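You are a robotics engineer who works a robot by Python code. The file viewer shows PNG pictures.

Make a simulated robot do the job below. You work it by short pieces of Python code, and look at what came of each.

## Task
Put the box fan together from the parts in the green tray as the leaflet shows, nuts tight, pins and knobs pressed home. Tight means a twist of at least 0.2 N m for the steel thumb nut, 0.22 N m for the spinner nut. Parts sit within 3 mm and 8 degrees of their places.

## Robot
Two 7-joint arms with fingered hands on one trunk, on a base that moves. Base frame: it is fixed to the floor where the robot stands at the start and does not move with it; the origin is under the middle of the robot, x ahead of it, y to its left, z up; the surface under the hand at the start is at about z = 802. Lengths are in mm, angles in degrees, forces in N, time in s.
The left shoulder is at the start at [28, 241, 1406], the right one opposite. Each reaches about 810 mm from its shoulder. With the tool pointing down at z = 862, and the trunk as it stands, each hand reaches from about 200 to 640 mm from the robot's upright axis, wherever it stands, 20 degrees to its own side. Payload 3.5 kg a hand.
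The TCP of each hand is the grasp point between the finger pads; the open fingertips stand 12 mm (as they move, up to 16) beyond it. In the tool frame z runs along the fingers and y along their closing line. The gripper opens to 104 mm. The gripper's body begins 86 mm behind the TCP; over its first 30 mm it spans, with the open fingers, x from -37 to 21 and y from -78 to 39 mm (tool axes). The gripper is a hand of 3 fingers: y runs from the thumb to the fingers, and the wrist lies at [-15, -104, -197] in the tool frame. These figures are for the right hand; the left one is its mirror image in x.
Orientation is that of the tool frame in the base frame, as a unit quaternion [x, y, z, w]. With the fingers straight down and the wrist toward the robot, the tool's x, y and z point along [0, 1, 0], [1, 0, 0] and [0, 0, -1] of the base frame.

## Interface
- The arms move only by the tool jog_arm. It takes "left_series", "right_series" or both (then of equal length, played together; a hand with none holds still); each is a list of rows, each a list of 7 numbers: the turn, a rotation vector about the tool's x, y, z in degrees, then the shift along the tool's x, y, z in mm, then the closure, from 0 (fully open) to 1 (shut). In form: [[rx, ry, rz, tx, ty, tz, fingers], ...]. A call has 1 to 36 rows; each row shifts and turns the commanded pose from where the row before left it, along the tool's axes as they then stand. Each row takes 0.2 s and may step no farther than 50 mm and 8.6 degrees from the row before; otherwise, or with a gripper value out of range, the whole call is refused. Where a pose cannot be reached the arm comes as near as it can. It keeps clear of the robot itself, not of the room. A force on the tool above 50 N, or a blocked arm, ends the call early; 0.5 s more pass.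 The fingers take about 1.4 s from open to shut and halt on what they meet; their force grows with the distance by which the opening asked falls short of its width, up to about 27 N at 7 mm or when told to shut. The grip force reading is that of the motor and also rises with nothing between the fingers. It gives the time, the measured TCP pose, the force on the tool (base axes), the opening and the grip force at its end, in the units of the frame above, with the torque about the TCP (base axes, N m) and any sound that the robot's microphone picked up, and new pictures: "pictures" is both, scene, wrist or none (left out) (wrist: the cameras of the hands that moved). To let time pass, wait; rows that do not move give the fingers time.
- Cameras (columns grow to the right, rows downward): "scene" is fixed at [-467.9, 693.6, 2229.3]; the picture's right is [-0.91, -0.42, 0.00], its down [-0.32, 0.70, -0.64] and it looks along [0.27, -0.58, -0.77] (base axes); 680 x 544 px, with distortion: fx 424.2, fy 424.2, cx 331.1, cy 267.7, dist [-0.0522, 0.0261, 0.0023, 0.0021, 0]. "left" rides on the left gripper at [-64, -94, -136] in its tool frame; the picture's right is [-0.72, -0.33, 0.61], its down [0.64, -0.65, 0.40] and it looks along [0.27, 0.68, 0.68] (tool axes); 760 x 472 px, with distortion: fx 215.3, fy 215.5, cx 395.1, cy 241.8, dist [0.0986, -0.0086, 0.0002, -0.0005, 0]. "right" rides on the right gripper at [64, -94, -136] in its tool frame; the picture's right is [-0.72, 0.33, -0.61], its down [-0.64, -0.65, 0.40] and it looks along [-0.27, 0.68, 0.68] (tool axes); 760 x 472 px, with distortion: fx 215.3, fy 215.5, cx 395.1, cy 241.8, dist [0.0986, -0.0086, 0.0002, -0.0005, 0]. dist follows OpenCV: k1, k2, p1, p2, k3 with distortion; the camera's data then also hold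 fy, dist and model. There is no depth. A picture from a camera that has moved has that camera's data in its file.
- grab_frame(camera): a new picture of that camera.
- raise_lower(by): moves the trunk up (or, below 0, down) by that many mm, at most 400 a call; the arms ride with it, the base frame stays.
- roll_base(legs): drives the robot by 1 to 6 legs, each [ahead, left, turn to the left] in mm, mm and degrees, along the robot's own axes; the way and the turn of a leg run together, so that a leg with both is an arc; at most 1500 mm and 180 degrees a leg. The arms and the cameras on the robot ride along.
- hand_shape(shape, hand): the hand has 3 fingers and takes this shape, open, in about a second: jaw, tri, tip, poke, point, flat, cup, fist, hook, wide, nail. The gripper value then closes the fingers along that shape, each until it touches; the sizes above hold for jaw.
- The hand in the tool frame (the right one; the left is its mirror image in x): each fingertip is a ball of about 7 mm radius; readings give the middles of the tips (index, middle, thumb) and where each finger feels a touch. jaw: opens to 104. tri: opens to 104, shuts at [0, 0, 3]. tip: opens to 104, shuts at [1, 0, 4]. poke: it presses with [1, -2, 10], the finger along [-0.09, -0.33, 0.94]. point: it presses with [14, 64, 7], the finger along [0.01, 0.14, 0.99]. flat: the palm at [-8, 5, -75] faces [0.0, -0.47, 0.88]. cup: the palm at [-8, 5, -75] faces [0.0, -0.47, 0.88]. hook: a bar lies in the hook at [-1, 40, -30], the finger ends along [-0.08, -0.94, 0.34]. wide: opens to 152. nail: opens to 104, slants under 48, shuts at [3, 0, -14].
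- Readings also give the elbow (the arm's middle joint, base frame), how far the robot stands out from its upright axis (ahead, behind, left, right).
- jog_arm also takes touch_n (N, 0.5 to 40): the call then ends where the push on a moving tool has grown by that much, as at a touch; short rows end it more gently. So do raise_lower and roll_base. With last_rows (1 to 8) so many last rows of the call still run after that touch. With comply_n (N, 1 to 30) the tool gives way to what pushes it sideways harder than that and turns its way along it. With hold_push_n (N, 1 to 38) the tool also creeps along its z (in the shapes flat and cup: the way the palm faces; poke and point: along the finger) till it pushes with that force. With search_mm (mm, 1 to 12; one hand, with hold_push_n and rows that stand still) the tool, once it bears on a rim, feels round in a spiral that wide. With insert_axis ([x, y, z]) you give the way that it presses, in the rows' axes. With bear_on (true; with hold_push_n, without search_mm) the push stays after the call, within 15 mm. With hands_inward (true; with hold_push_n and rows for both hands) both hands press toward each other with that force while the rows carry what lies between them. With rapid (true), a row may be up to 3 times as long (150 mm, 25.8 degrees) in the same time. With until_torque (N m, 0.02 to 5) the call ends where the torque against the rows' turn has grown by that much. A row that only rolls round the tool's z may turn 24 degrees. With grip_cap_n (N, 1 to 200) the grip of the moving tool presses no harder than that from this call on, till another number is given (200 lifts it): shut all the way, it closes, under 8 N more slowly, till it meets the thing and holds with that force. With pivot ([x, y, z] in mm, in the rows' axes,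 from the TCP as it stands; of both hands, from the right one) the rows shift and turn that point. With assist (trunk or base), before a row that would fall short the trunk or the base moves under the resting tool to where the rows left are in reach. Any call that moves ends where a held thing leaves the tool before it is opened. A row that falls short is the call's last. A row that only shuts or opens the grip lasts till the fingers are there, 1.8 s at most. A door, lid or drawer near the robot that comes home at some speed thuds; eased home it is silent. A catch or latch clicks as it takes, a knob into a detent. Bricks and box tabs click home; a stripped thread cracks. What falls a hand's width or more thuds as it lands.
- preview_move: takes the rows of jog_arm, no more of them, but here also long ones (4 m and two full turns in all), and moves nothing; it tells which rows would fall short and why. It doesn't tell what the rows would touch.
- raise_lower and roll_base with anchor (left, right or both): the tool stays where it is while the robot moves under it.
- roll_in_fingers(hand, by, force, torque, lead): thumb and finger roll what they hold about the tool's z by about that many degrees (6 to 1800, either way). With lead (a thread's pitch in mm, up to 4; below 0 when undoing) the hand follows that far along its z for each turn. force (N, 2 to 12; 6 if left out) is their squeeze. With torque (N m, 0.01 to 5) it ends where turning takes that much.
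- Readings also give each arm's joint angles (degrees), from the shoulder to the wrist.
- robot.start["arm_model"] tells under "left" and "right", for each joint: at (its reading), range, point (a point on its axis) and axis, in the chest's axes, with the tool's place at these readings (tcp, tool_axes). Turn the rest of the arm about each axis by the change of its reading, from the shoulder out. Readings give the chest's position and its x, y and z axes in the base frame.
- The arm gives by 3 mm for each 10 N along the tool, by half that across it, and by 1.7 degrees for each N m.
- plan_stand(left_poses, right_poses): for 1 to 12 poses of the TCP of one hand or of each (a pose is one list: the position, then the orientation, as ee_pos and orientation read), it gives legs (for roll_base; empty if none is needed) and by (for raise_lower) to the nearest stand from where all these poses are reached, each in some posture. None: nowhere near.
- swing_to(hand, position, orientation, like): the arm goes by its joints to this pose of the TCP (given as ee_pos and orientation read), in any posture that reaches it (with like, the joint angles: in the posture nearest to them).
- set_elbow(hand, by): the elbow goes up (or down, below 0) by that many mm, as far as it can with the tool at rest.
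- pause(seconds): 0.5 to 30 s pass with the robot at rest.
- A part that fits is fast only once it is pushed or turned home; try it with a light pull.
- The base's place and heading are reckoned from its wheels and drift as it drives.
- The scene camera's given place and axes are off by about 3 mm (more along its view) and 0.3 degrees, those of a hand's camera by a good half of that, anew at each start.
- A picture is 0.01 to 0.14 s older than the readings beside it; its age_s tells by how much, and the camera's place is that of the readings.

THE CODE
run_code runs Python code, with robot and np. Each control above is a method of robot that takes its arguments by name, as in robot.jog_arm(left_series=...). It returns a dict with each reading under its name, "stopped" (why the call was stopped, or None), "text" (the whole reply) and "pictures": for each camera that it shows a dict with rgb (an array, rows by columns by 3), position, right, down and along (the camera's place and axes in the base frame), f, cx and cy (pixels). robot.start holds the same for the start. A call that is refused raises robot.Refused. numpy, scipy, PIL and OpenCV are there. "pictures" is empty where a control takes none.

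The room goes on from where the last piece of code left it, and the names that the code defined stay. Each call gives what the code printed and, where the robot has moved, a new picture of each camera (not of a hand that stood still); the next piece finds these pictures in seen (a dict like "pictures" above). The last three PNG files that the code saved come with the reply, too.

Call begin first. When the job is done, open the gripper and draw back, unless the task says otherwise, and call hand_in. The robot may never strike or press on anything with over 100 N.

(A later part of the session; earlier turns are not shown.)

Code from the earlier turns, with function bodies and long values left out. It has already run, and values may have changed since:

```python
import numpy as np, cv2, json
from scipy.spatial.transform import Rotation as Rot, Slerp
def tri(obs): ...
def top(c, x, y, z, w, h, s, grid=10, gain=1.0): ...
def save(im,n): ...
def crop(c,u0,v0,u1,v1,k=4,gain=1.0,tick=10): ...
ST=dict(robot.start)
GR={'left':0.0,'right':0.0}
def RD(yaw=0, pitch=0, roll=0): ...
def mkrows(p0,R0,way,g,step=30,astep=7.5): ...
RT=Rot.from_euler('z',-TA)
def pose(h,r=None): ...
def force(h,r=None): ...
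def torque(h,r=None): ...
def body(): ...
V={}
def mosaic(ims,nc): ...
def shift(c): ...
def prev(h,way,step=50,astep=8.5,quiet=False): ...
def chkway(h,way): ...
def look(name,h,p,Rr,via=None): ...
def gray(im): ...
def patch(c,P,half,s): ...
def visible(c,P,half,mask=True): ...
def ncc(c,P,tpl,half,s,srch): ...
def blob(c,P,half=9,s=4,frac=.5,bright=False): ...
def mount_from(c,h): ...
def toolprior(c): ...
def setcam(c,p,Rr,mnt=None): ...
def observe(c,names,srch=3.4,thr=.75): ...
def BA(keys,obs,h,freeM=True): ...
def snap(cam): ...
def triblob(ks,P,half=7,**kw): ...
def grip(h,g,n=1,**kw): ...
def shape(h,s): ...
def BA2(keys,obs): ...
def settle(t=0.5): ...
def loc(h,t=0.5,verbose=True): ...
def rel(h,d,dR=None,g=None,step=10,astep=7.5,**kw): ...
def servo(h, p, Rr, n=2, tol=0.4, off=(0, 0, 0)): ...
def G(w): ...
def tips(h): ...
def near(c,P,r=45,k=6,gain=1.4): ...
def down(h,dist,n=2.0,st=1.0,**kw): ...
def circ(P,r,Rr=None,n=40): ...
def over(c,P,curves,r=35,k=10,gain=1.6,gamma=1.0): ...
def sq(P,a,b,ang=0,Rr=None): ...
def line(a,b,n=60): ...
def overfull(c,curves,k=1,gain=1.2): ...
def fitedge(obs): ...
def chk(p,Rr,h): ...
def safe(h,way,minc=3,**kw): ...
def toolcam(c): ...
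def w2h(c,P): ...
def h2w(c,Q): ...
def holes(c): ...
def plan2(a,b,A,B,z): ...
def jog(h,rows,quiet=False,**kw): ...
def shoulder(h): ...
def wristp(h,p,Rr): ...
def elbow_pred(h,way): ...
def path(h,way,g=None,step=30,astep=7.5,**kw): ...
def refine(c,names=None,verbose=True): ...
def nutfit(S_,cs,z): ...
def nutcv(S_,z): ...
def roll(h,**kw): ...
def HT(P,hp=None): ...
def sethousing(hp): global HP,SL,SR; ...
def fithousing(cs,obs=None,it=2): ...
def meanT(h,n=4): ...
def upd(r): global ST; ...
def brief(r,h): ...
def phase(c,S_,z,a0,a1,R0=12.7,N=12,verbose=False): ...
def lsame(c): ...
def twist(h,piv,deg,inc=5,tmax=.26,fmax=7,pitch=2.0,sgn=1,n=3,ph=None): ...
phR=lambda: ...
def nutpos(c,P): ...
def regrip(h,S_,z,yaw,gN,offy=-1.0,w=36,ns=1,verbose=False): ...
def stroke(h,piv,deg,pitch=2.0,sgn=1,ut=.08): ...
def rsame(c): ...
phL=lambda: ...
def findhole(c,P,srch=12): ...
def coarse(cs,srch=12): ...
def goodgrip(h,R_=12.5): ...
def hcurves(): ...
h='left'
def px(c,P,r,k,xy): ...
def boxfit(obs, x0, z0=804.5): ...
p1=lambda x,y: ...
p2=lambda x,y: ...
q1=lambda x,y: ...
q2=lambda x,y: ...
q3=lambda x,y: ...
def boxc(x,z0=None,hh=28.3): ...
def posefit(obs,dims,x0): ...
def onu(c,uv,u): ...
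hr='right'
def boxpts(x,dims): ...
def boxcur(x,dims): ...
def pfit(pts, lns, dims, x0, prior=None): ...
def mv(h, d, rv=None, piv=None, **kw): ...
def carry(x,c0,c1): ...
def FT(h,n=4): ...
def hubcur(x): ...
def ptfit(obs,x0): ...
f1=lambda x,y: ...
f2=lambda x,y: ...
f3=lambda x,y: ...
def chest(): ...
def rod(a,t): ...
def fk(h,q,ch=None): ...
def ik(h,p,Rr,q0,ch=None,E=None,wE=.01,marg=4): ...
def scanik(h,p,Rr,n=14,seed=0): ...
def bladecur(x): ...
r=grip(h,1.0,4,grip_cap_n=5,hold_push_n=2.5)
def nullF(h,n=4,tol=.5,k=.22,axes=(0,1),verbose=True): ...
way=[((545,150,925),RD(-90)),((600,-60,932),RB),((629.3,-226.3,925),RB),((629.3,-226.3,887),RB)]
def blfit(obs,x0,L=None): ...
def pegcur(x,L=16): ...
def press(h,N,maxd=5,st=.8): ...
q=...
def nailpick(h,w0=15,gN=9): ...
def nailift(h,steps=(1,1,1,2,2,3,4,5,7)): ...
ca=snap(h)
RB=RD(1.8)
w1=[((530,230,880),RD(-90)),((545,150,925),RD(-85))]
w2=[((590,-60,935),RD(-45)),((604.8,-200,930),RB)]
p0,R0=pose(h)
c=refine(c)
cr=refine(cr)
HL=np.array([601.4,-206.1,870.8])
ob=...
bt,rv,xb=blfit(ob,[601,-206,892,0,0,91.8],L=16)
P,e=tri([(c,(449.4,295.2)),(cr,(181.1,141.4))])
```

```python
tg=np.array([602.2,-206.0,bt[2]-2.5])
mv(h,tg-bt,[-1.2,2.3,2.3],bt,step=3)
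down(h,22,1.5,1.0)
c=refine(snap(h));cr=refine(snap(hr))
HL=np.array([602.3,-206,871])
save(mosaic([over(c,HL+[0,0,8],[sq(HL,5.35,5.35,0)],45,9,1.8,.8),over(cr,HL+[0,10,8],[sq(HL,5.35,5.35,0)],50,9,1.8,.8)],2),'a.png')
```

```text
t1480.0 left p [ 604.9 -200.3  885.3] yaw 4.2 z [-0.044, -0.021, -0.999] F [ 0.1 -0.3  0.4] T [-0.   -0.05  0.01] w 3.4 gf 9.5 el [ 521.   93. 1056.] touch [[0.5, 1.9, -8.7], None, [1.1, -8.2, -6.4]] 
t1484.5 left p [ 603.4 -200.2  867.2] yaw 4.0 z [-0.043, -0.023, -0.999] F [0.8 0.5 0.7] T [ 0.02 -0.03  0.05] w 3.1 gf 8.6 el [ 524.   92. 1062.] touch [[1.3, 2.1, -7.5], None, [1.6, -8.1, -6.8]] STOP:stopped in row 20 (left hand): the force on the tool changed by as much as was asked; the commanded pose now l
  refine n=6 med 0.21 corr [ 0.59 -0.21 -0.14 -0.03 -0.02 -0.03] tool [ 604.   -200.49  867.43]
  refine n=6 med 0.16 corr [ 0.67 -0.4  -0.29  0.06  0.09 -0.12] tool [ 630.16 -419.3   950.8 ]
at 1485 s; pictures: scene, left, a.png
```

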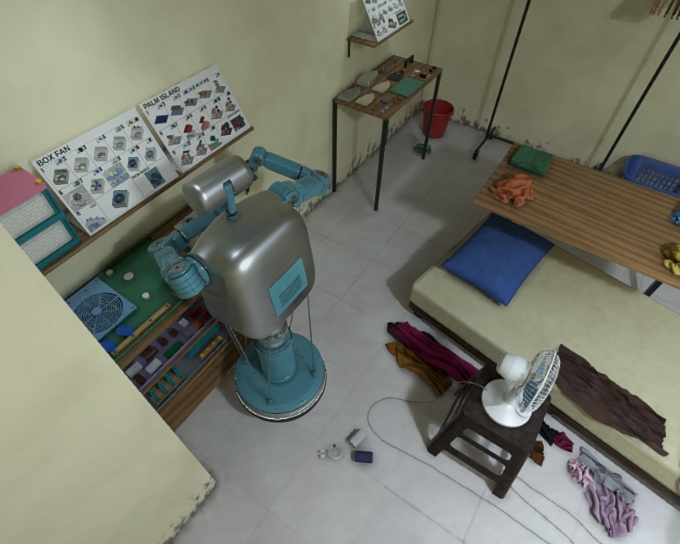

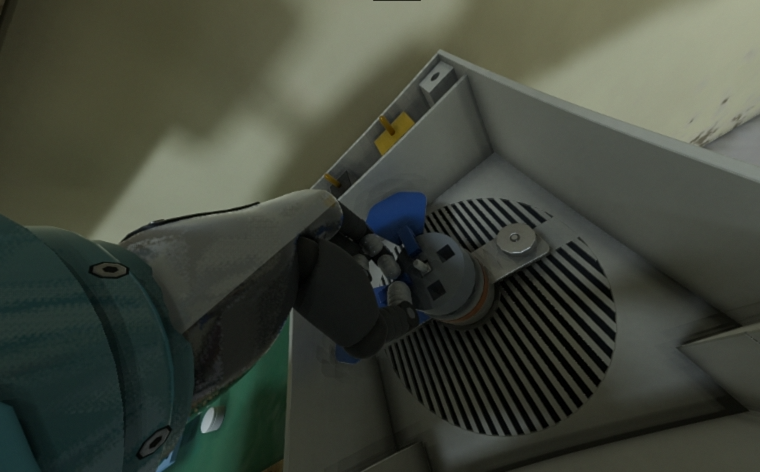

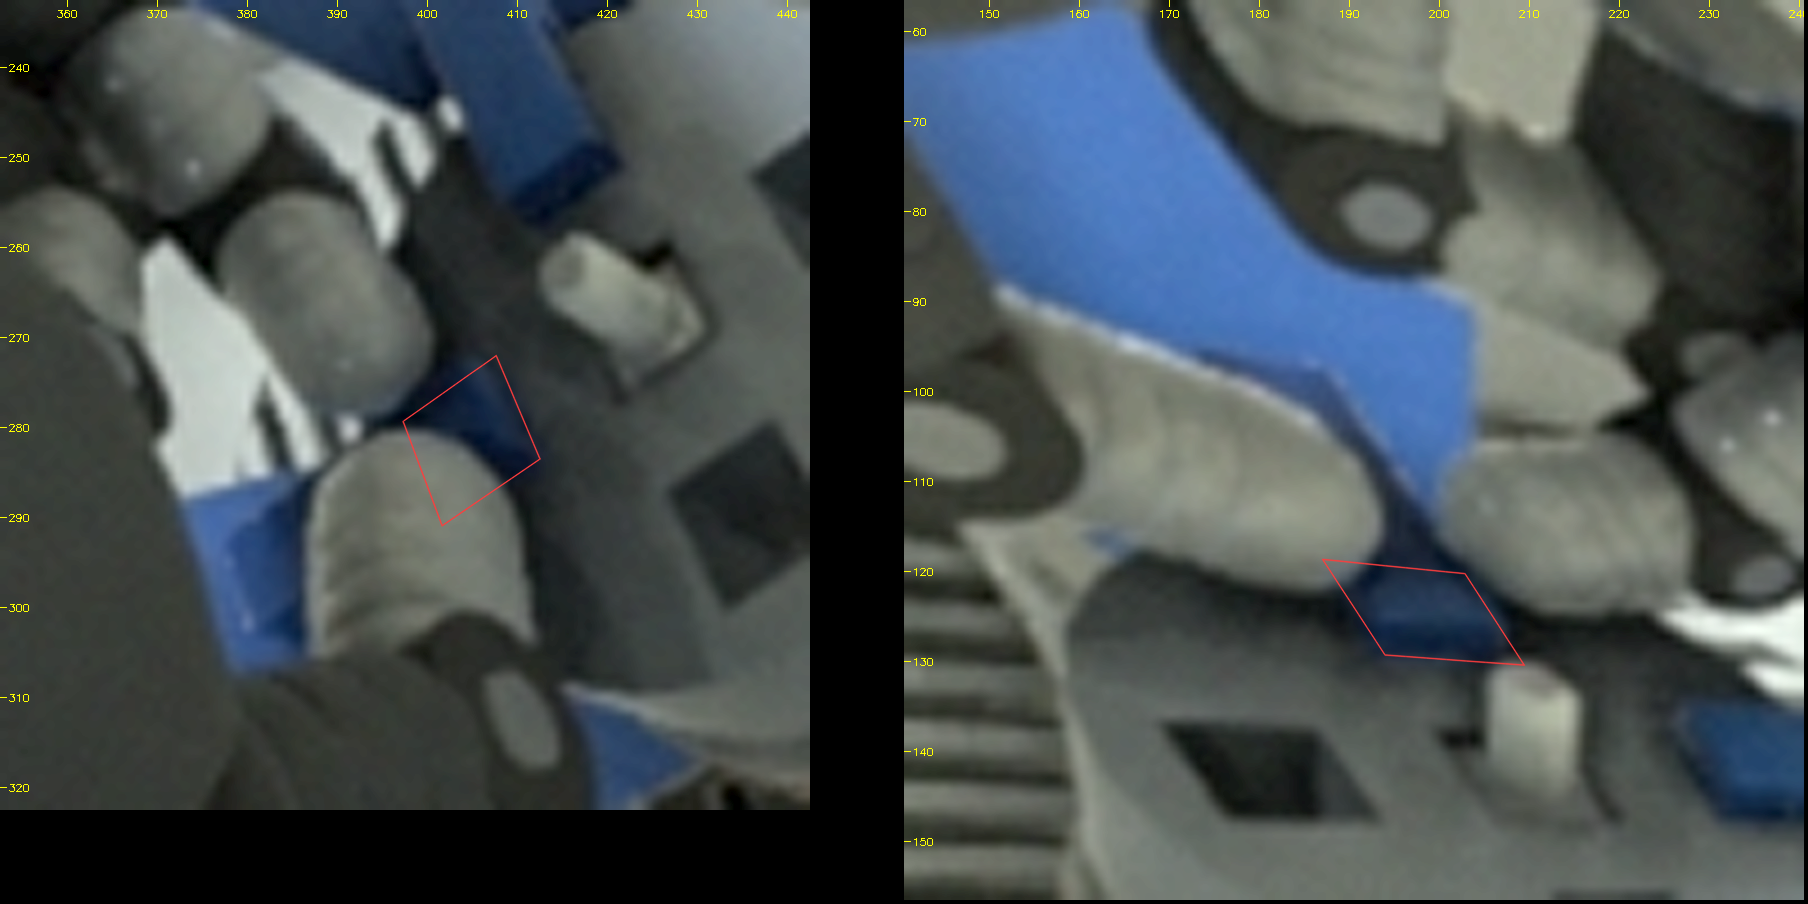

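```python
press(h,3.5,3.3)
rel(h,[0,0,1.2],quiet=True)
grip(h,G(20),2)
safe(h,[((604,-200,930),RD(0))],step=8)
c=loc(h);cr=loc(hr,0)
xb2=np.r_[HL,0,0,90];xb1=np.r_[621.4,-224.8,871,0,0,0]
save(mosaic([over(c,HL+[0,0,4],bladecur(xb1)+bladecur(xb2),70,6,1.8,.8),over(cr,HL+[10,10,4],bladecur(xb1)+bladecur(xb2),90,5,1.8,.8)],2),'a.png')
```

```text
z 867.0 F [0.2 0.3 2.2] w 3.1
   z 867.0 F [0.2 0.1 2.3] w 3.1
   z 866.8 F [0.4 0.5 4.8] w 3.4
t1489.4 left p [ 605.3 -202.6  865.8] yaw 4.0 z [-0.043, -0.023, -0.999] F [0.2 0.3 1.2] T [-0.01 -0.03 -0.02] w 19.9 gf 0.0 el [ 523.   90. 1065.]  
t1491.7 left p [ 603.2 -197.9  930.6] yaw -0.1 z [-0.002, 0.001, -1.0] F [-0.6 -0.1 -0.2] T [-0.    0.02  0.  ] w 19.9 gf 0.1 el [ 541.   92. 1110.]  
  refine n=8 med 0.15 corr [-0.11  0.56  0.21 -0.04  0.08  0.02] tool [ 602.99 -197.52  930.38]
  refine n=6 med 0.25 corr [ 0.65 -0.23 -0.26  0.05  0.08 -0.13] tool [ 630.15 -419.19  950.89]
at 1492 s; pictures: scene, left, a.png
```

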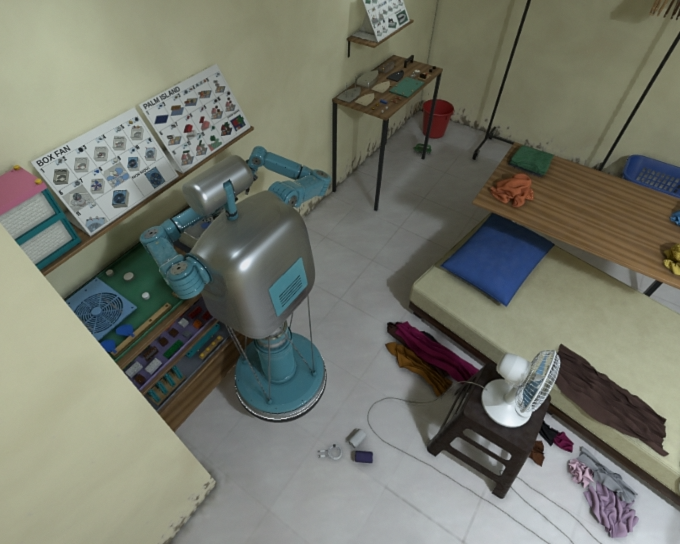

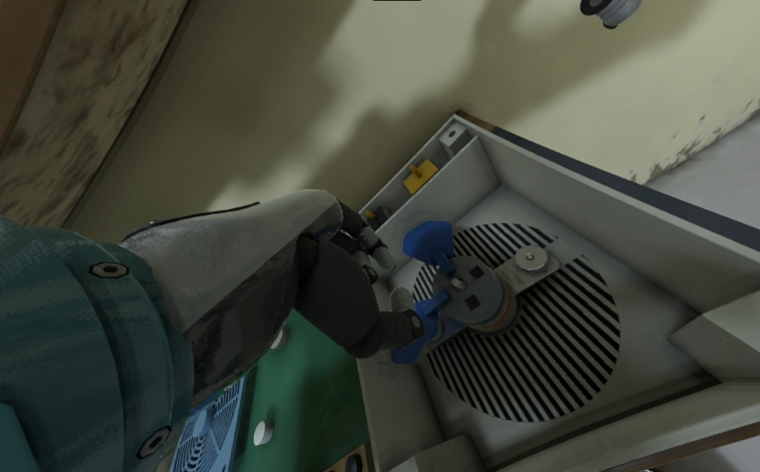

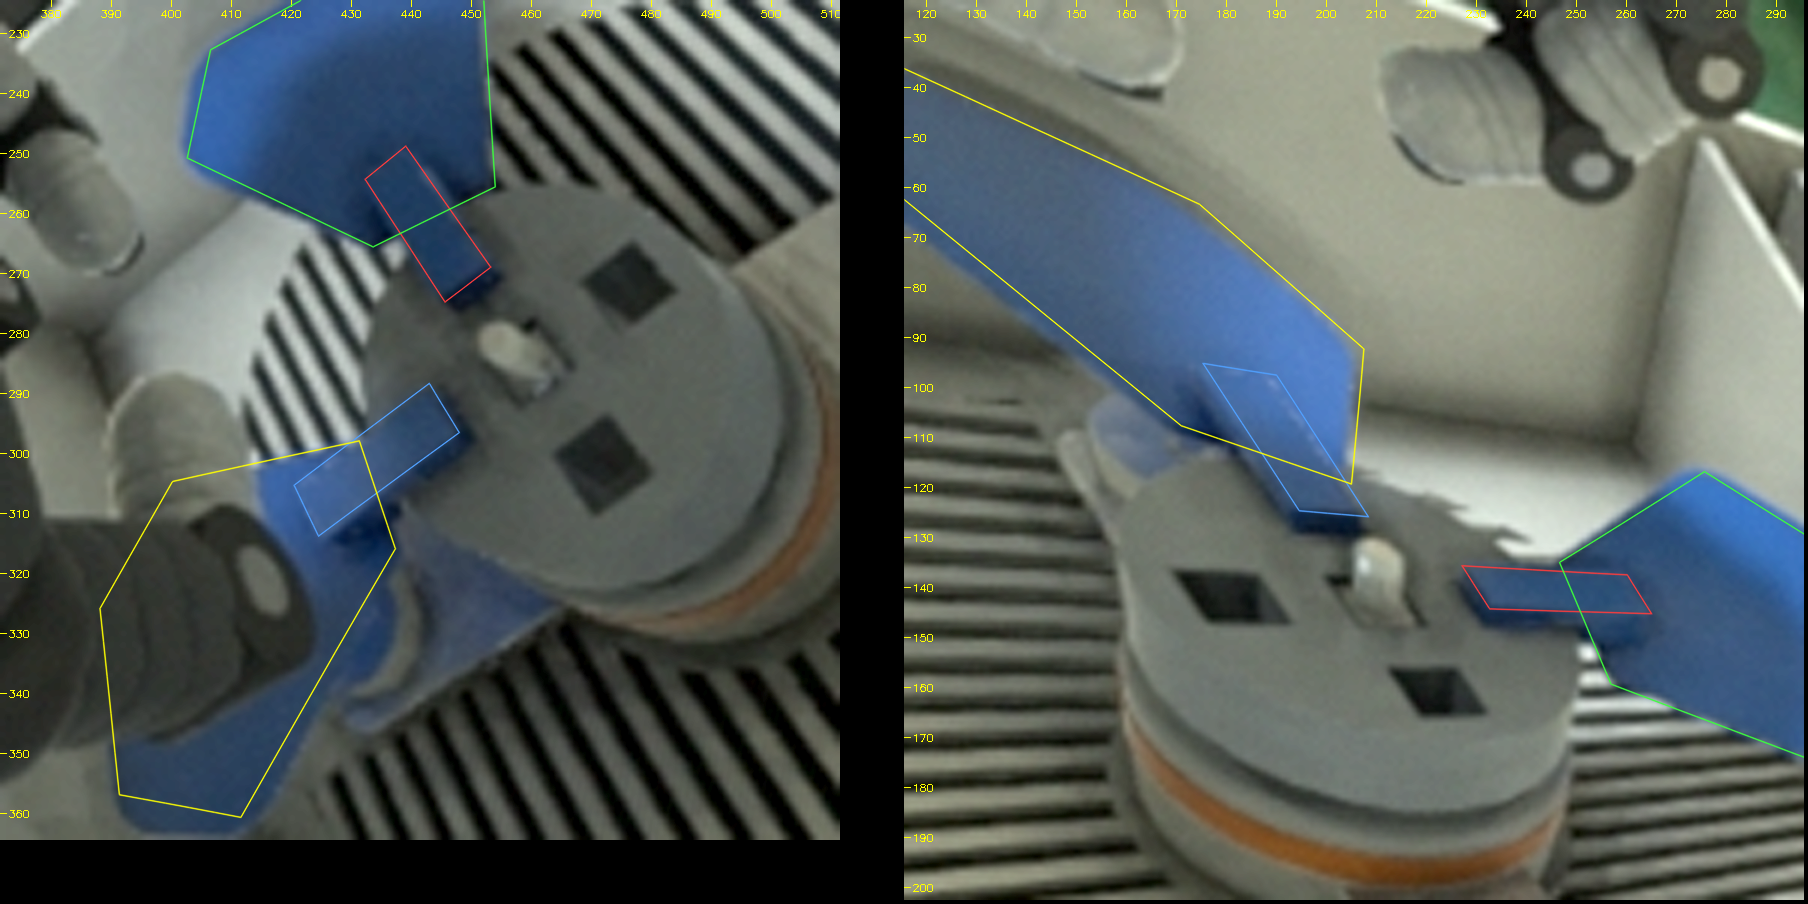

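```python
safe(h,[((600,-60,935),RD(0))])
upd(robot.set_elbow(hand='left',by=-90));brief(ST,h)
safe(h,[((570,150,890),RD(0)),((540,300,855),RD(0))],step=25)
upd(robot.set_elbow(hand='left',by=-120));brief(ST,h);print(ST['left_joint angles'])
way=[((530,340,850),RD(45)),((523.5,346.5,850),RD(90)),((523.5,346.5,816),RD(90))]
p0,R0=pose(h);r=robot.preview_move(left_series=mkrows(p0,R0,way,GR[h],20));print(r['text'][:600])
q=np.array(ST['left_joint angles'])
for yw in range(0,91,15):
    q,e,pts=ik(h,np.array([540-16*yw/90,300+46*yw/90,850.]),RD(yw),q,E=np.array([290,190,880]),wE=.003,marg=3);print(yw,'%.1f'%e,np.round(q),np.round(pts[3]))
```

```text
t1493.6 left p [599.8 -60.5 934.8] yaw -0.1 z [0.002, -0.004, -1.0] F [ 0.2  0.2 -0.5] T [ 0.02  0.02 -0.04] w 19.9 gf 0.0 el [ 553.  233. 1123.]  
t1494.6 left p [600.1 -61.  934.7] yaw -0.1 z [-0.003, -0.003, -1.0] F [-0.3 -1.2 -0.1] T [0.03 0.02 0.04] w 19.9 gf 0.0 el [ 522.  220. 1042.]  
left hand would fall short: row 5, 6, 7, 8, 9 (row 5: joint 4 at its end (1 is at the shoulder); short by 41.0 mm and 0.0 degrees; another posture of the arm reaches the last pose; with assist the robot looks for a place from which the rows are in reach)
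Traceback (most recent call last):
  File "code188", line 3, in <module>
    safe(h,[((570,150,890),RD(0)),((540,300,855),RD(0))],step=25)
    ~~~~^^^^^^^^^^^^^^^^^^^^^^^^^^^^^^^^^^^^^^^^^^^^^^^^^^^^^^^^^
  File "code50", line 14, in safe
    if not prev(h,way): raise Exception('reach')
                        ^^^^^^^^^^^^^^^^^^^^^^^^
Exception: reach
at 1495 s; pictures: scene, left
```

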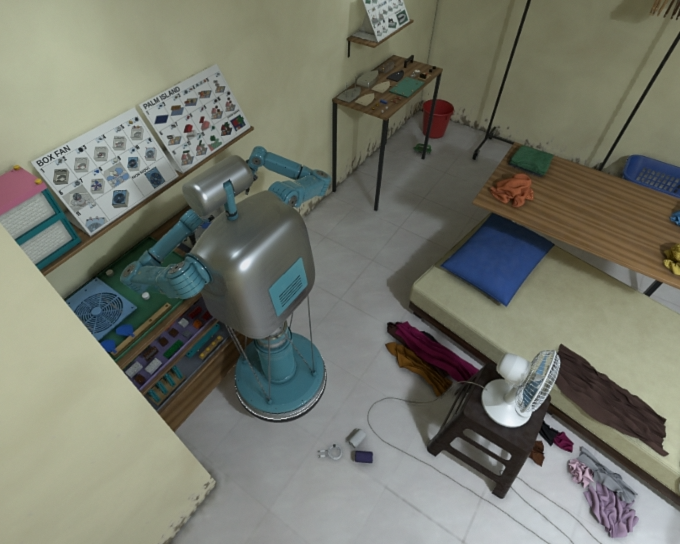

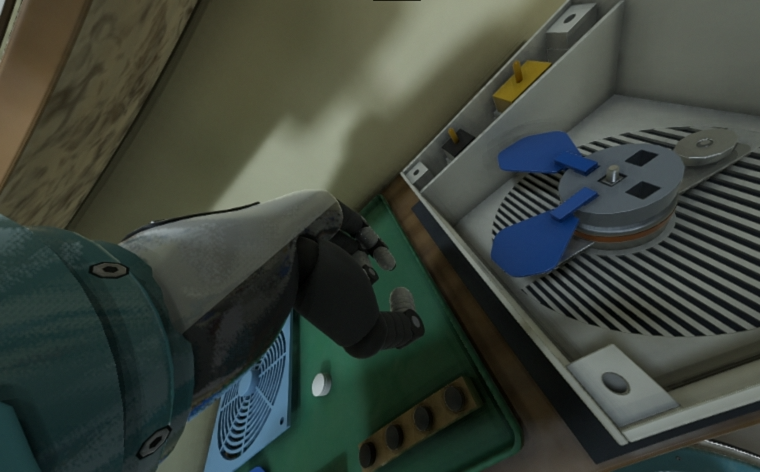

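```python
def simway(h,way,E,n=3,q=None,p0R0=None):
    q=np.array(ST[h+'_joint angles']) if q is None else q;p0,R0=p0R0 or pose(h)
    for w in way:
        p1=np.array(w[0],float);R1=w[1];rv=(R0.inv()*R1).as_rotvec()
        for t in np.linspace(1/n,1,n):
            q,e,pts=ik(h,p0+(p1-p0)*t,R0*Rot.from_rotvec(rv*t),q,E=np.array(E),wE=.003,marg=3)
            print(np.round(p0+(p1-p0)*t),'err %.1f'%e,np.round(q),'el',np.round(pts[3]))
        p0,R0=p1,R1
    return q
way=[((630,150,890),RD(0)),((615,320,862),RD(0)),((580,346,855),RD(45)),((523.5,346.5,850),RD(90))]
simway(h,way,[330,200,880]);print(prev(h,way))
```

```text
[610.   9. 920.] err 0.0 [  55.   23.  -63.  130.   21. -112.   72.] el [480. 277. 998.]
[620.  80. 905.] err 0.0 [  27.   16.  -31.  134.    4. -110.   36.] el [379. 251. 914.]
[630. 150. 890.] err 0.0 [  16.    6.   -7.  134.    2. -104.   10.] el [331. 210. 891.]
[625. 207. 881.] err 0.0 [  13.    2.    8.  133.    6. -102.   -4.] el [317. 198. 887.]
[620. 263. 871.] err 0.0 [  14.    1.   21.  131.   11. -101.  -16.] el [319. 196. 888.]
[615. 320. 862.] err 0.0 [  17.    1.   34.  125.   16. -101.  -27.] el [331. 202. 891.]
[603. 329. 860.] err 0.0 [ 14.  -1.  31. 129.   7. -98. -14.] el [315. 191. 887.]
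[592. 337. 857.] err 0.0 [ 11.  -2.  28. 132.  -4. -96.  -1.] el [302. 185. 885.]
[580. 346. 855.] err 0.0 [ 10.  -2.  24. 132. -14. -97.  13.] el [295. 184. 884.]
[561. 346. 853.] err 0.0 [   8.   -1.   20.  134.  -25. -101.   28.] el [286. 184. 883.]
[542. 346. 852.] err 0.0 [   7.   -1.   16.  133.  -33. -108.   42.] el [284. 187. 883.]
[524. 346. 850.] err 0.0 [   9.   -5.   16.  132.  -44. -112.   49.] el [294. 167. 884.]
True
at 1495 s; pictures: scene
```

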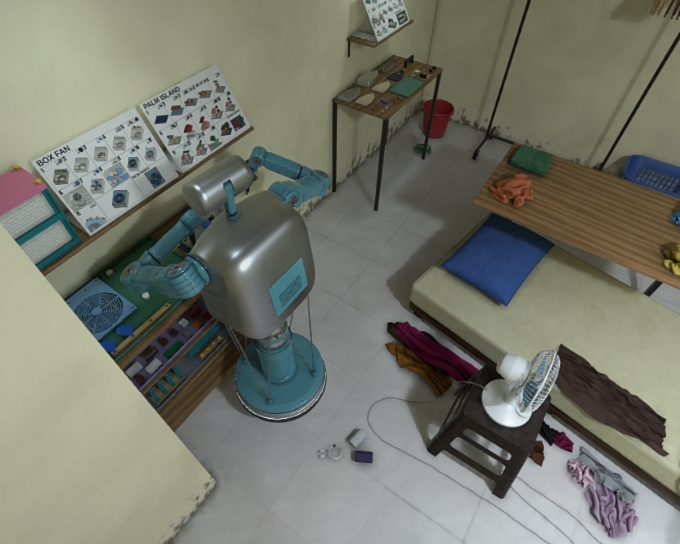

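```python
safe(h,way[:1],step=25)
upd(robot.set_elbow(hand='left',by=-90));brief(ST,h)
safe(h,way[1:2],step=25)
upd(robot.set_elbow(hand='left',by=-90));brief(ST,h);print(ST['left_joint angles'])
def creep(h,way,nrows=2,step=15,astep=6,lim=370,g=None):
    p0,R0=pose(h);rows=mkrows(p0,R0,way,GR[h] if g is None else g,step,astep)
    for i in range(0,len(rows),nrows):
        r=jog(h,rows[i:i+nrows],quiet=True);E=RT.apply(r[h+'_elbow'])
        print('  ',np.round(pose(h)[0]),'el',np.round(E),np.round(r[h+'_joint angles']))
        if E[1]>lim: upd(robot.set_elbow(hand=h,by=-40));print('   lowered',np.round(RT.apply(ST[h+'_elbow'])))
        if RT.apply(ST[h+'_elbow'])[1]>405: raise Exception('elbow')
creep(h,way[2:],lim=300)
```

```text
t1501.8 left p [629.4 151.5 890.8] yaw -0.1 z [0.008, 0.004, -1.0] F [-0.3  0.5  0. ] T [-0.03 -0.01  0.02] w 19.9 gf 0.1 el [359. 350. 951.]  
    !! left hand out of reach, approached as far as the arm can: row 1
t1503.1 left p [629.5 151.  890.9] yaw -0.1 z [0.007, 0.002, -1.0] F [-0.2 -0.  -1.4] T [-0.01  0.03  0.01] w 19.9 gf 0.1 el [332. 235. 895.]  
t1504.9 left p [614.5 320.3 862.2] yaw -0.1 z [-0.003, 0.003, -1.0] F [-1.   0.8  0.6] T [ 0.01  0.02 -0.02] w 19.9 gf 0.0 el [272. 313. 912.]  
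    !! left hand out of reach, approached as far as the arm can: row 1
t1505.7 left p [614.3 318.8 862.2] yaw -0.1 z [-0.002, 0.001, -1.0] F [-0.2  0.4  0. ] T [-0.01  0.04  0.01] w 19.9 gf 0.0 el [299. 259. 893.]  
[10.4, 12.1, 26.2, 125.4, 24.0, -96.2, -13.4]
   [606. 327. 859.] el [284. 254. 890.] [  8.  12.  24. 128.  16. -95.  -3.]
   [598. 333. 857.] el [274. 254. 891.] [  6.  12.  22. 130.   9. -95.   8.]
   [588. 339. 856.] el [272. 252. 891.] [  5.  12.  20. 132.   1. -97.  19.]
   [581. 347. 855.] el [269. 256. 889.] [   5.   12.   17.  132.   -6. -100.   30.]
   [567. 345. 853.] el [266. 250. 890.] [   4.   12.   14.  133.  -14. -105.   40.]
   [552. 346. 853.] el [269. 236. 887.] [   5.   10.   12.  134.  -22. -109.   47.]
   [537. 347. 851.] el [278. 222. 884.] [   6.    7.   11.  133.  -30. -114.   52.]
   [524. 346. 850.] el [291. 190. 882.] [   8.    0.   14.  132.  -40. -115.   53.]
at 1512 s; pictures: scene, left
```

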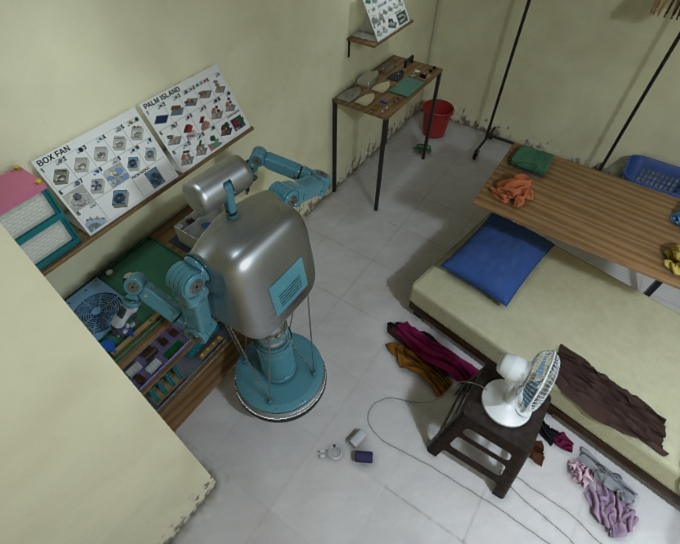

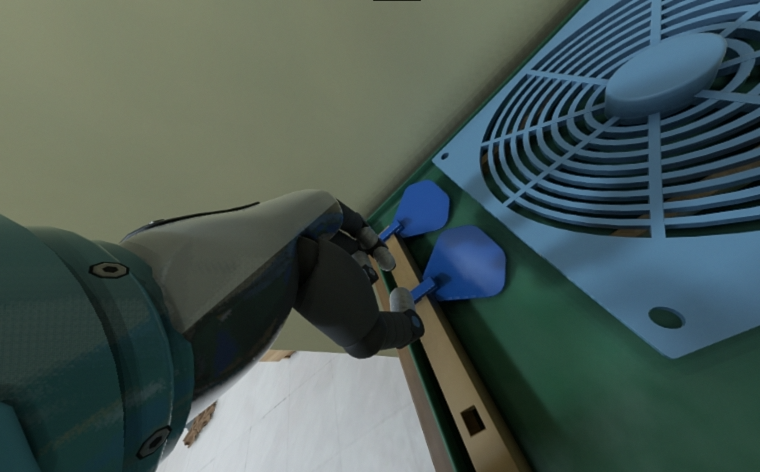

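```python
V['gr1']=snap(h)
RB=RD(90)
safe(h,[((523.5,348.5,823),RB)],step=3,touch_n=2);print(ST['left_joint angles'])
c=snap(h)
xb=np.array([518,346.5,822,0,0,0])
save(over(c,[535,346,828],bladecur(xb),55,9,1.7),'a.png')
```

```text
t1514.5 left p [524.9 349.6 823. ] yaw 89.9 z [0.0, -0.002, -1.0] F [ 0.3  0.2 -0.1] T [-0.03 -0.03  0.  ] w 19.9 gf 0.0 el [273. 183. 882.]  
[5.3, -1.5, 14.5, 128.6, -38.7, -109.6, 56.8]
at 1515 s; pictures: scene, left, a.png
```

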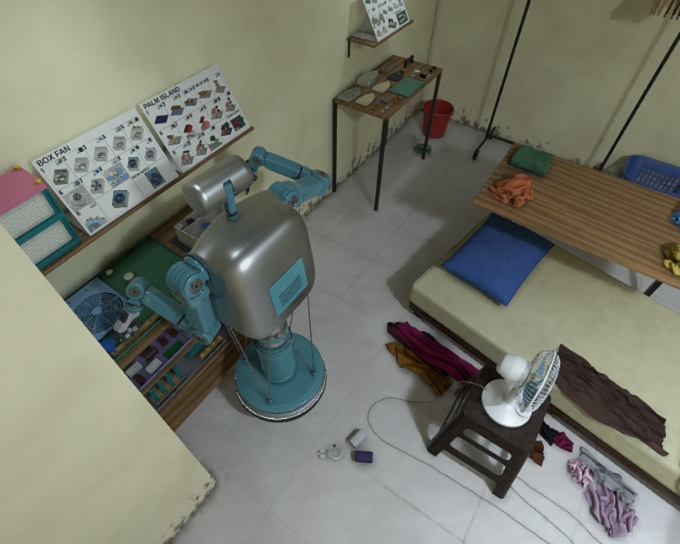

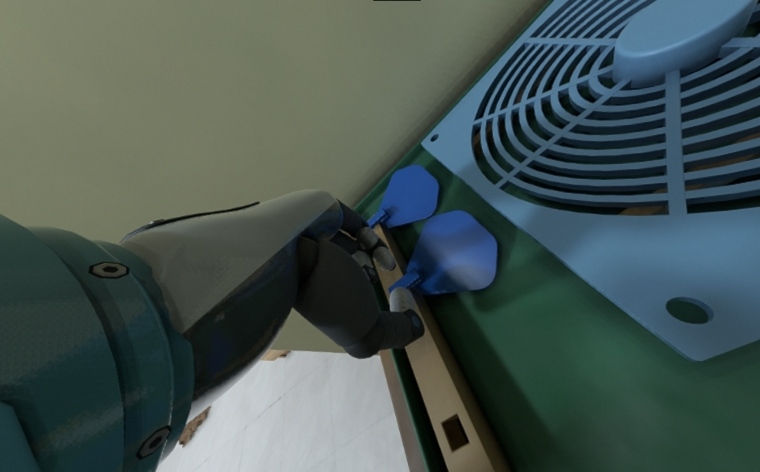

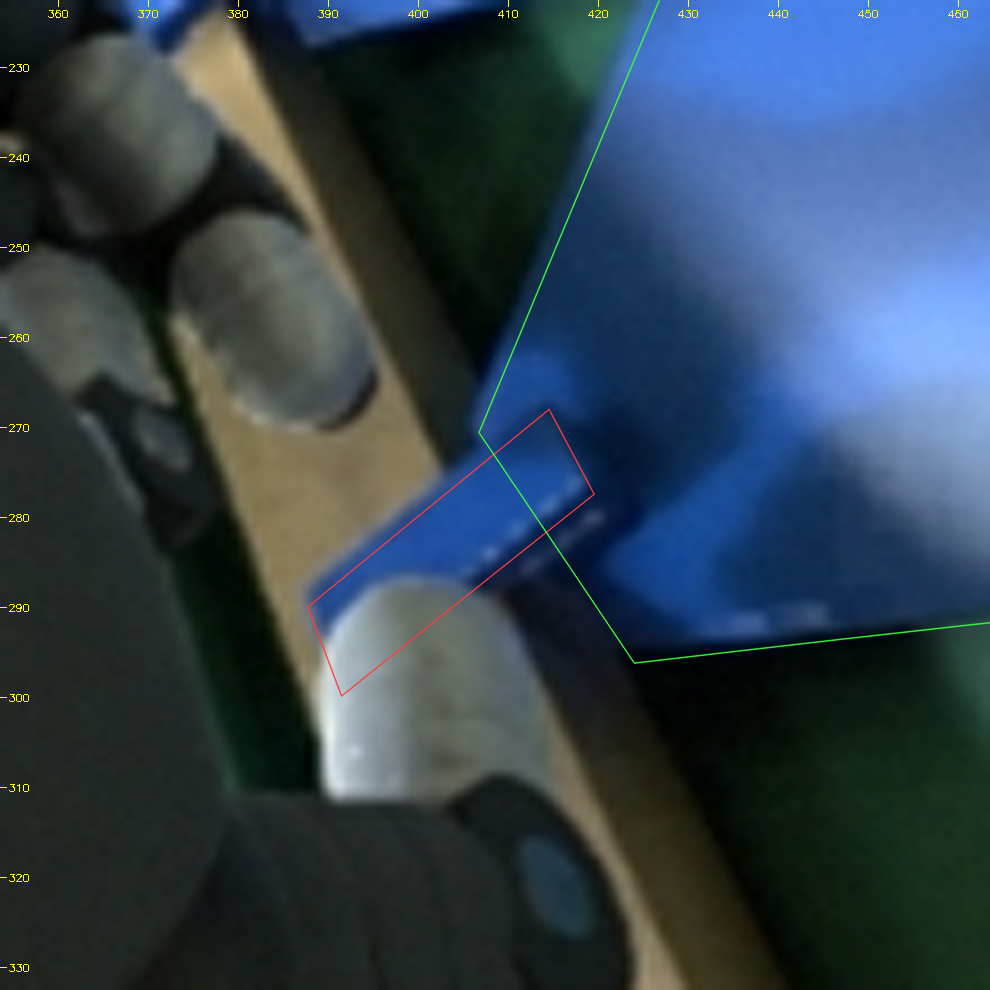

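```python
rel(h,[-1.3,-.3,0],quiet=True)
nailpick(h)
ca=snap(h)
ok=nailift(h,(1,1,1,2,2));print(ok)
c=snap(h);save(mosaic([crop(ca,360,240,450,330,8,1.7),crop(c,360,240,450,330,8,1.7)],2),'a.png')
```

```text
t1519.1 left p [521.2 348.6 816. ] yaw 89.9 z [0.002, -0.004, -1.0] F [-0.2  0.3  1.5] T [0.03 0.01 0.01] w 14.8 gf 0.1 el [266. 192. 882.] touch [[-6.1, 15.0, -5.8], None, None] STOP:stopped in row 12 (left hand): the force on the tool changed by as much as was asked; the commanded pose now l
t1521.2 left p [521.3 348.8 816.2] yaw 89.9 z [0.002, -0.004, -1.0] F [-0.4 -0.2  0.7] T [-0.05  0.02  0.  ] w 4.6 gf 4.7 el [266. 192. 882.] touch [[0.3, 2.7, -8.9], None, [-0.6, -7.6, -10.2]] 
  tips [[-4.6, 8.7, -13.3], [9.2, -4.5, -55.6], [-1.9, -13.6, -15.0]]
   F [0.01 0.62 0.84] p [521.3 348.8 816.2]
   F [0.57 0.79 1.15] p [521.3 348.8 816.2]
   F [0.44 0.43 1.07] p [521.3 348.8 816.2]
t1524.1 left p [521.3 348.8 816.2] yaw 89.9 z [0.002, -0.004, -1.0] F [0.  1.1 1.1] T [ 0.01 -0.01 -0.02] w 4.7 gf 8.8 el [265. 194. 882.] touch [[-0.1, 3.1, -8.0], None, [-0.1, -6.8, -8.5]] 
  tips [[-4.6, 8.7, -13.3], [9.1, -1.6, -58.2], [-1.9, -13.6, -15.0]]
   F [0.37 0.49 1.03] p [521.3 348.8 816.3]
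   z 817.8 F [-0.   0.4 -0.1] w 4.5 [[-0.5, 3.4, -7.7], None, [-0.1, -6.8, -9.2]]
   z 818.1 F [-0.   0.2 -0.5] w 4.5 [[-0.2, 3.1, -7.6], None, [-0.5, -7.6, -9.1]]
   z 818.3 F [ 0.1 -0.2 -0.4] w 4.5 [[-0.8, 2.8, -7.7], None, [0.5, -7.1, -8.5]]
   z 821.7 F [ 0.4 -0.2 -0.4] w 4.5 [[0.5, 3.5, -8.8], None, [-0.2, -7.7, -9.4]]
   z 823.4 F [ 0.  -0.  -0.2] w 4.5 [[0.4, 3.5, -7.6], None, [-0.6, -7.1, -9.6]]
True
at 1530 s; pictures: scene, left, a.png
```

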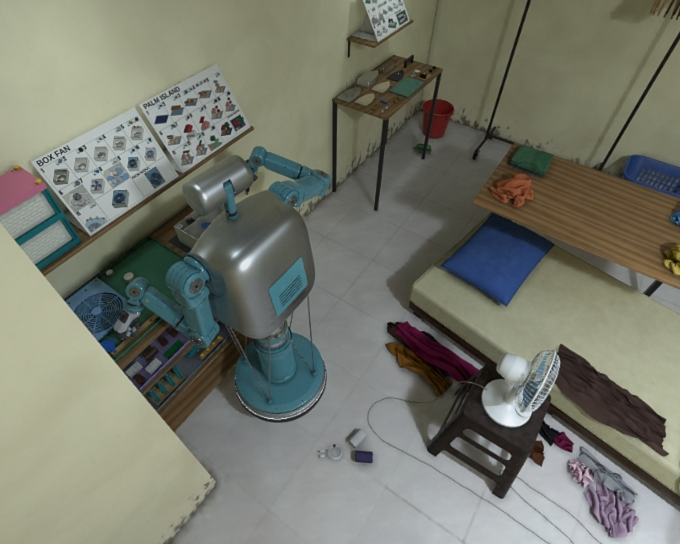

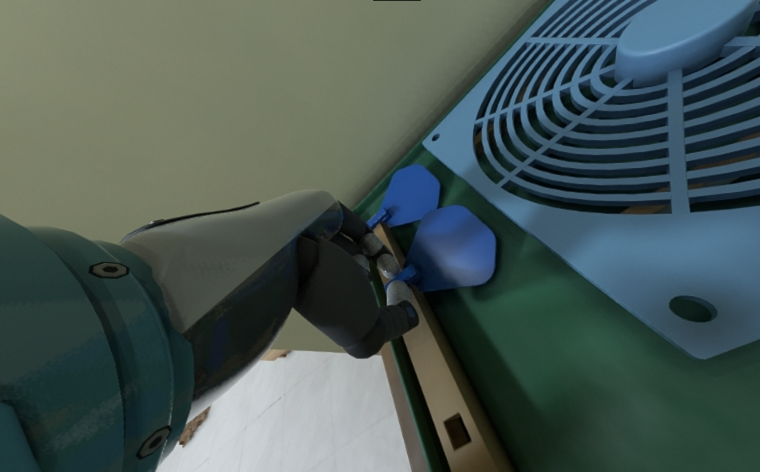

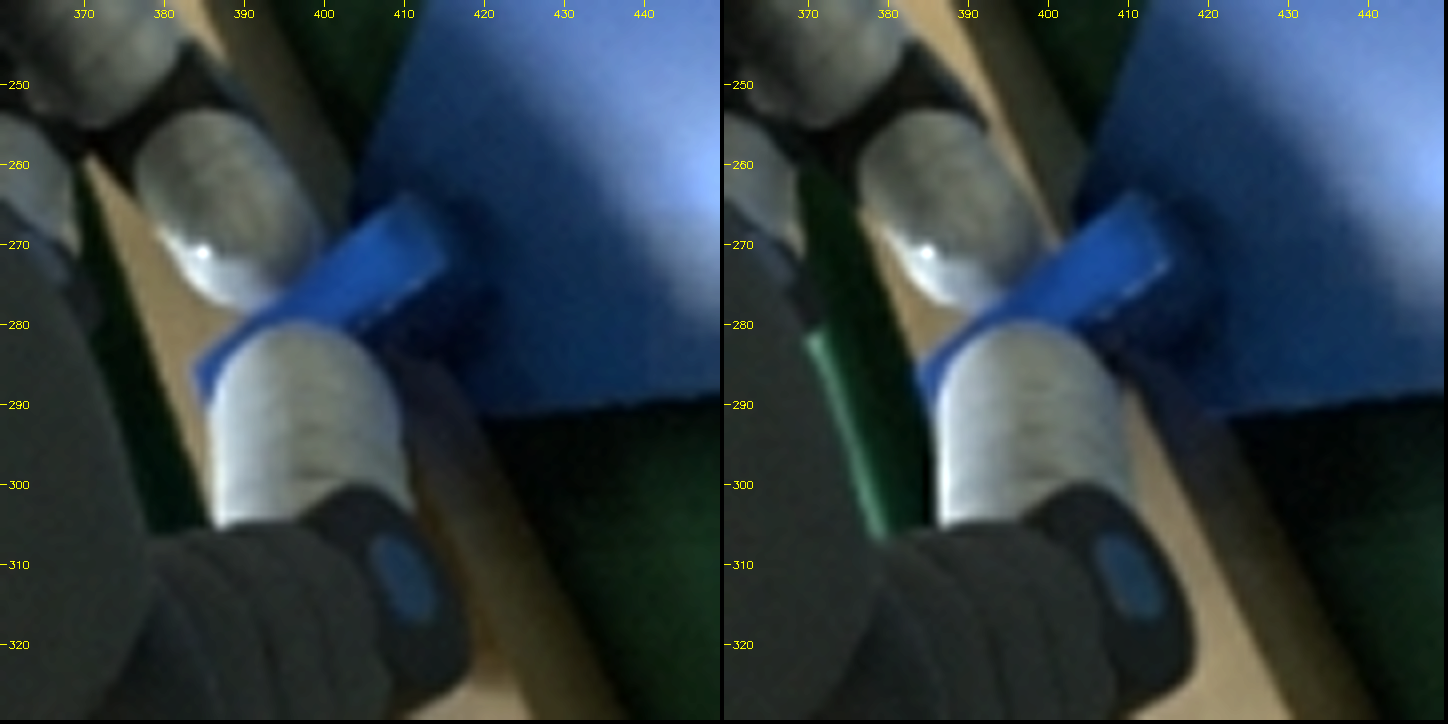

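```python
ok=nailift(h,(3,4,5,7,6));print(ok)
ca=snap(h);settle(2);c=snap(h);brief(ST,h)
save(mosaic([crop(ca,360,190,510,330,6,1.7),crop(c,360,190,510,330,6,1.7)],2),'a.png')
way=[((580,346,860),RD(45)),((618,320,868),RD(0)),((635,150,900),RD(0)),((625,0,935),RD(0)),((604.5,-247.5,930),RD(0)),((604.5,-247.5,865),RD(0))]
print(prev(h,way),chkway(h,way))
scanik(h,(604.5,-247.5,865),RD(0),10)
```

```text
z 825.6 F [ 0.5  0.2 -0.3] w 4.5 [[0.2, 3.1, -8.3], None, [0.2, -7.2, -9.1]]
   z 830.0 F [0.  0.2 0. ] w 4.5 [[0.6, 2.6, -8.2], None, [0.3, -7.0, -8.5]]
   z 834.9 F [ 0.2  0.1 -0.2] w 4.4 [[0.4, 2.3, -7.8], None, [-0.1, -8.2, -8.8]]
   z 840.9 F [ 0.1 -0.5  0.3] w 4.4 [[-0.3, 1.8, -7.3], None, [0.0, -8.3, -8.8]]
   z 847.7 F [ 0.1 -0.2  0.2] w 4.4 [[-0.2, 2.1, -7.9], None, [0.3, -7.9, -9.4]]
True
t1539.6 left p [522.3 348.5 847.6] yaw 90.1 z [0.0, -0.002, -1.0] F [-0. -0.  0.] T [-0.03 -0.01  0.04] w 4.4 gf 8.6 el [285. 195. 885.] touch [[0.1, 2.5, -7.5], None, [0.2, -7.9, -8.6]] 
True 88.58222087682196
   el [ 517.   44. 1099.] q [ 80. -22. -99.  75.  38. -91. 101.]
   el [ 478.   44. 1025.] q [ 60. -22. -81.  75.  12. -99.  83.]
   el [ 509.   47. 1075.] q [  74.  -21.  -93.   76. -150.   94.  -84.]
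   el [ 505.   47. 1066.] q [ 72. -21. -91.  75.  28. -95.  94.]
   el [ 502.   48. 1061.] q [  71.  -21.  -90.   76. -154.   96.  -87.]
   el [ 502.   48. 1061.] q [  71.  -21.  -90.   76. -154.   96.  -87.]
at 1540 s; pictures: scene, left, a.png
```

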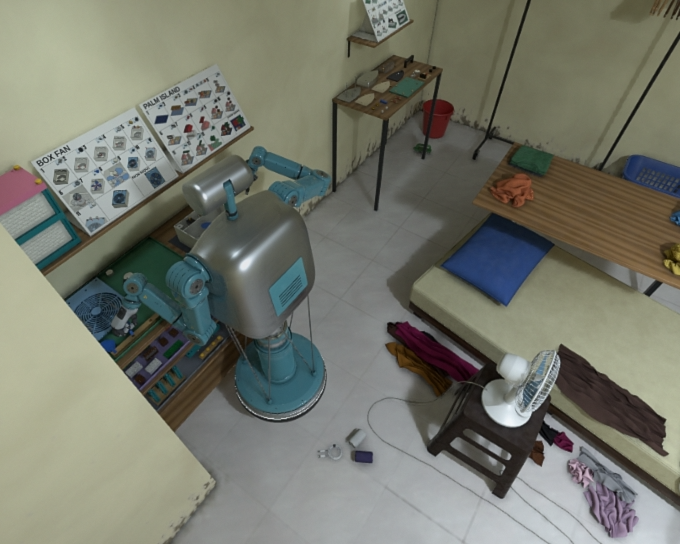

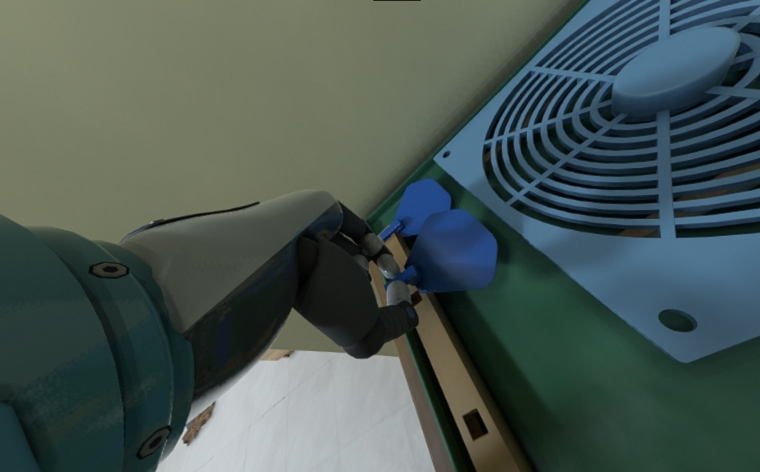

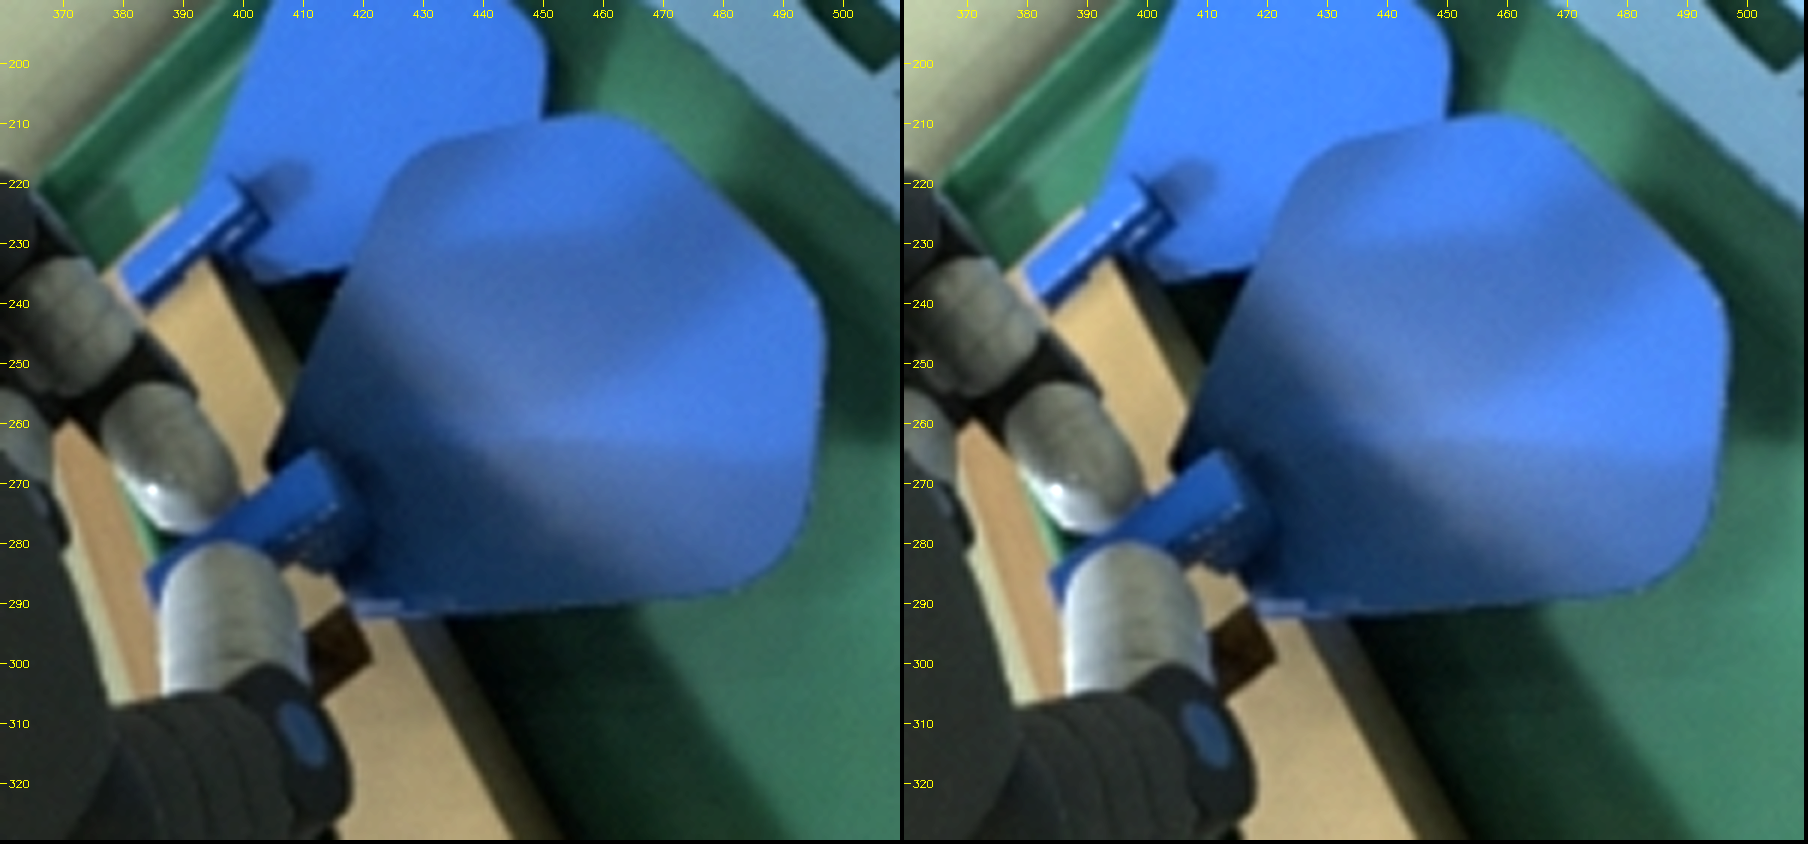

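```python
p0,R0=pose(h)
jog(h,mkrows(p0,R0,way[:2],GR[h],20,6))
creep(h,[way[2]],nrows=4,step=22)
creep(h,[way[3]],nrows=4,step=22)
p0,R0=pose(h)
jog(h,mkrows(p0,R0,[((604.8,-247.5,930),RD(0))],GR[h],22)+mkrows(np.array([604.8,-247.5,930.]),RD(0),[((604.8,-247.5,889),RD(0))],GR[h],8))
c=snap(h);cr=snap(hr);c=refine(c);cr=refine(cr);print(ST['left_joint angles'])
HR=np.array([602.7,-244.0,871])
save(mosaic([over(c,HR+[0,-5,12],[sq(HR,5.35,5.35,0)],45,9,1.8,.8),over(cr,HR+[0,-5,12],[sq(HR,5.35,5.35,0)],50,9,1.8,.8)],2),'a.png')
```

```text
t1543.2 left p [618.  320.1 868.8] yaw -0.1 z [0.0, -0.003, -1.0] F [-0.   0.2 -0.2] T [ 0.    0.   -0.02] w 4.4 gf 9.3 el [276. 329. 923.] touch [[0.4, 2.0, -8.3], None, [0.6, -8.2, -9.1]] 
   [625. 235. 885.] el [305. 300. 910.] [ 12.  22.   4. 132.  21. -97.  13.]
   [634. 149. 901.] el [347. 255. 906.] [  20.   15.  -12.  133.    8. -105.   20.]
   [629.  63. 920.] el [399. 227. 920.] [  30.   12.  -32.  132.    2. -113.   34.]
   [625.   1. 934.] el [476. 244. 980.] [  51.   17.  -56.  126.   16. -115.   62.]
t1549.5 left p [618.4 -91.3 933.6] yaw -0.4 z [0.0, 0.0, -1.0] F [0.3 1.3 0. ] T [-0.03  0.01  0.05] w 0.0 gf 6.2 el [ 512.  177. 1017.]  STOP:stopped in row 6 (left hand): the held thing left the tool; the commanded pose is now the measured one
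Traceback (most recent call last):
  File "code194", line 6, in <module>
    jog(h,mkrows(p0,R0,[((604.8,-247.5,930),RD(0))],GR[h],22)+mkrows(np.array([604.8,-247.5,930.]),RD(0),[((604.8,-247.5,889),RD(0))],GR[h],8))
    ~~~^^^^^^^^^^^^^^^^^^^^^^^^^^^^^^^^^^^^^^^^^^^^^^^^^^^^^^^^^^^^^^^^^^^^^^^^^^^^^^^^^^^^^^^^^^^^^^^^^^^^^^^^^^^^^^^^^^^^^^^^^^^^^^^^^^^^^^^^
  File "code57", line 12, in jog
    if bad: raise Exception('unexpected stop')
            ^^^^^^^^^^^^^^^^^^^^^^^^^^^^^^^^^^
Exception: unexpected stop
at 1550 s; pictures: scene, left
```

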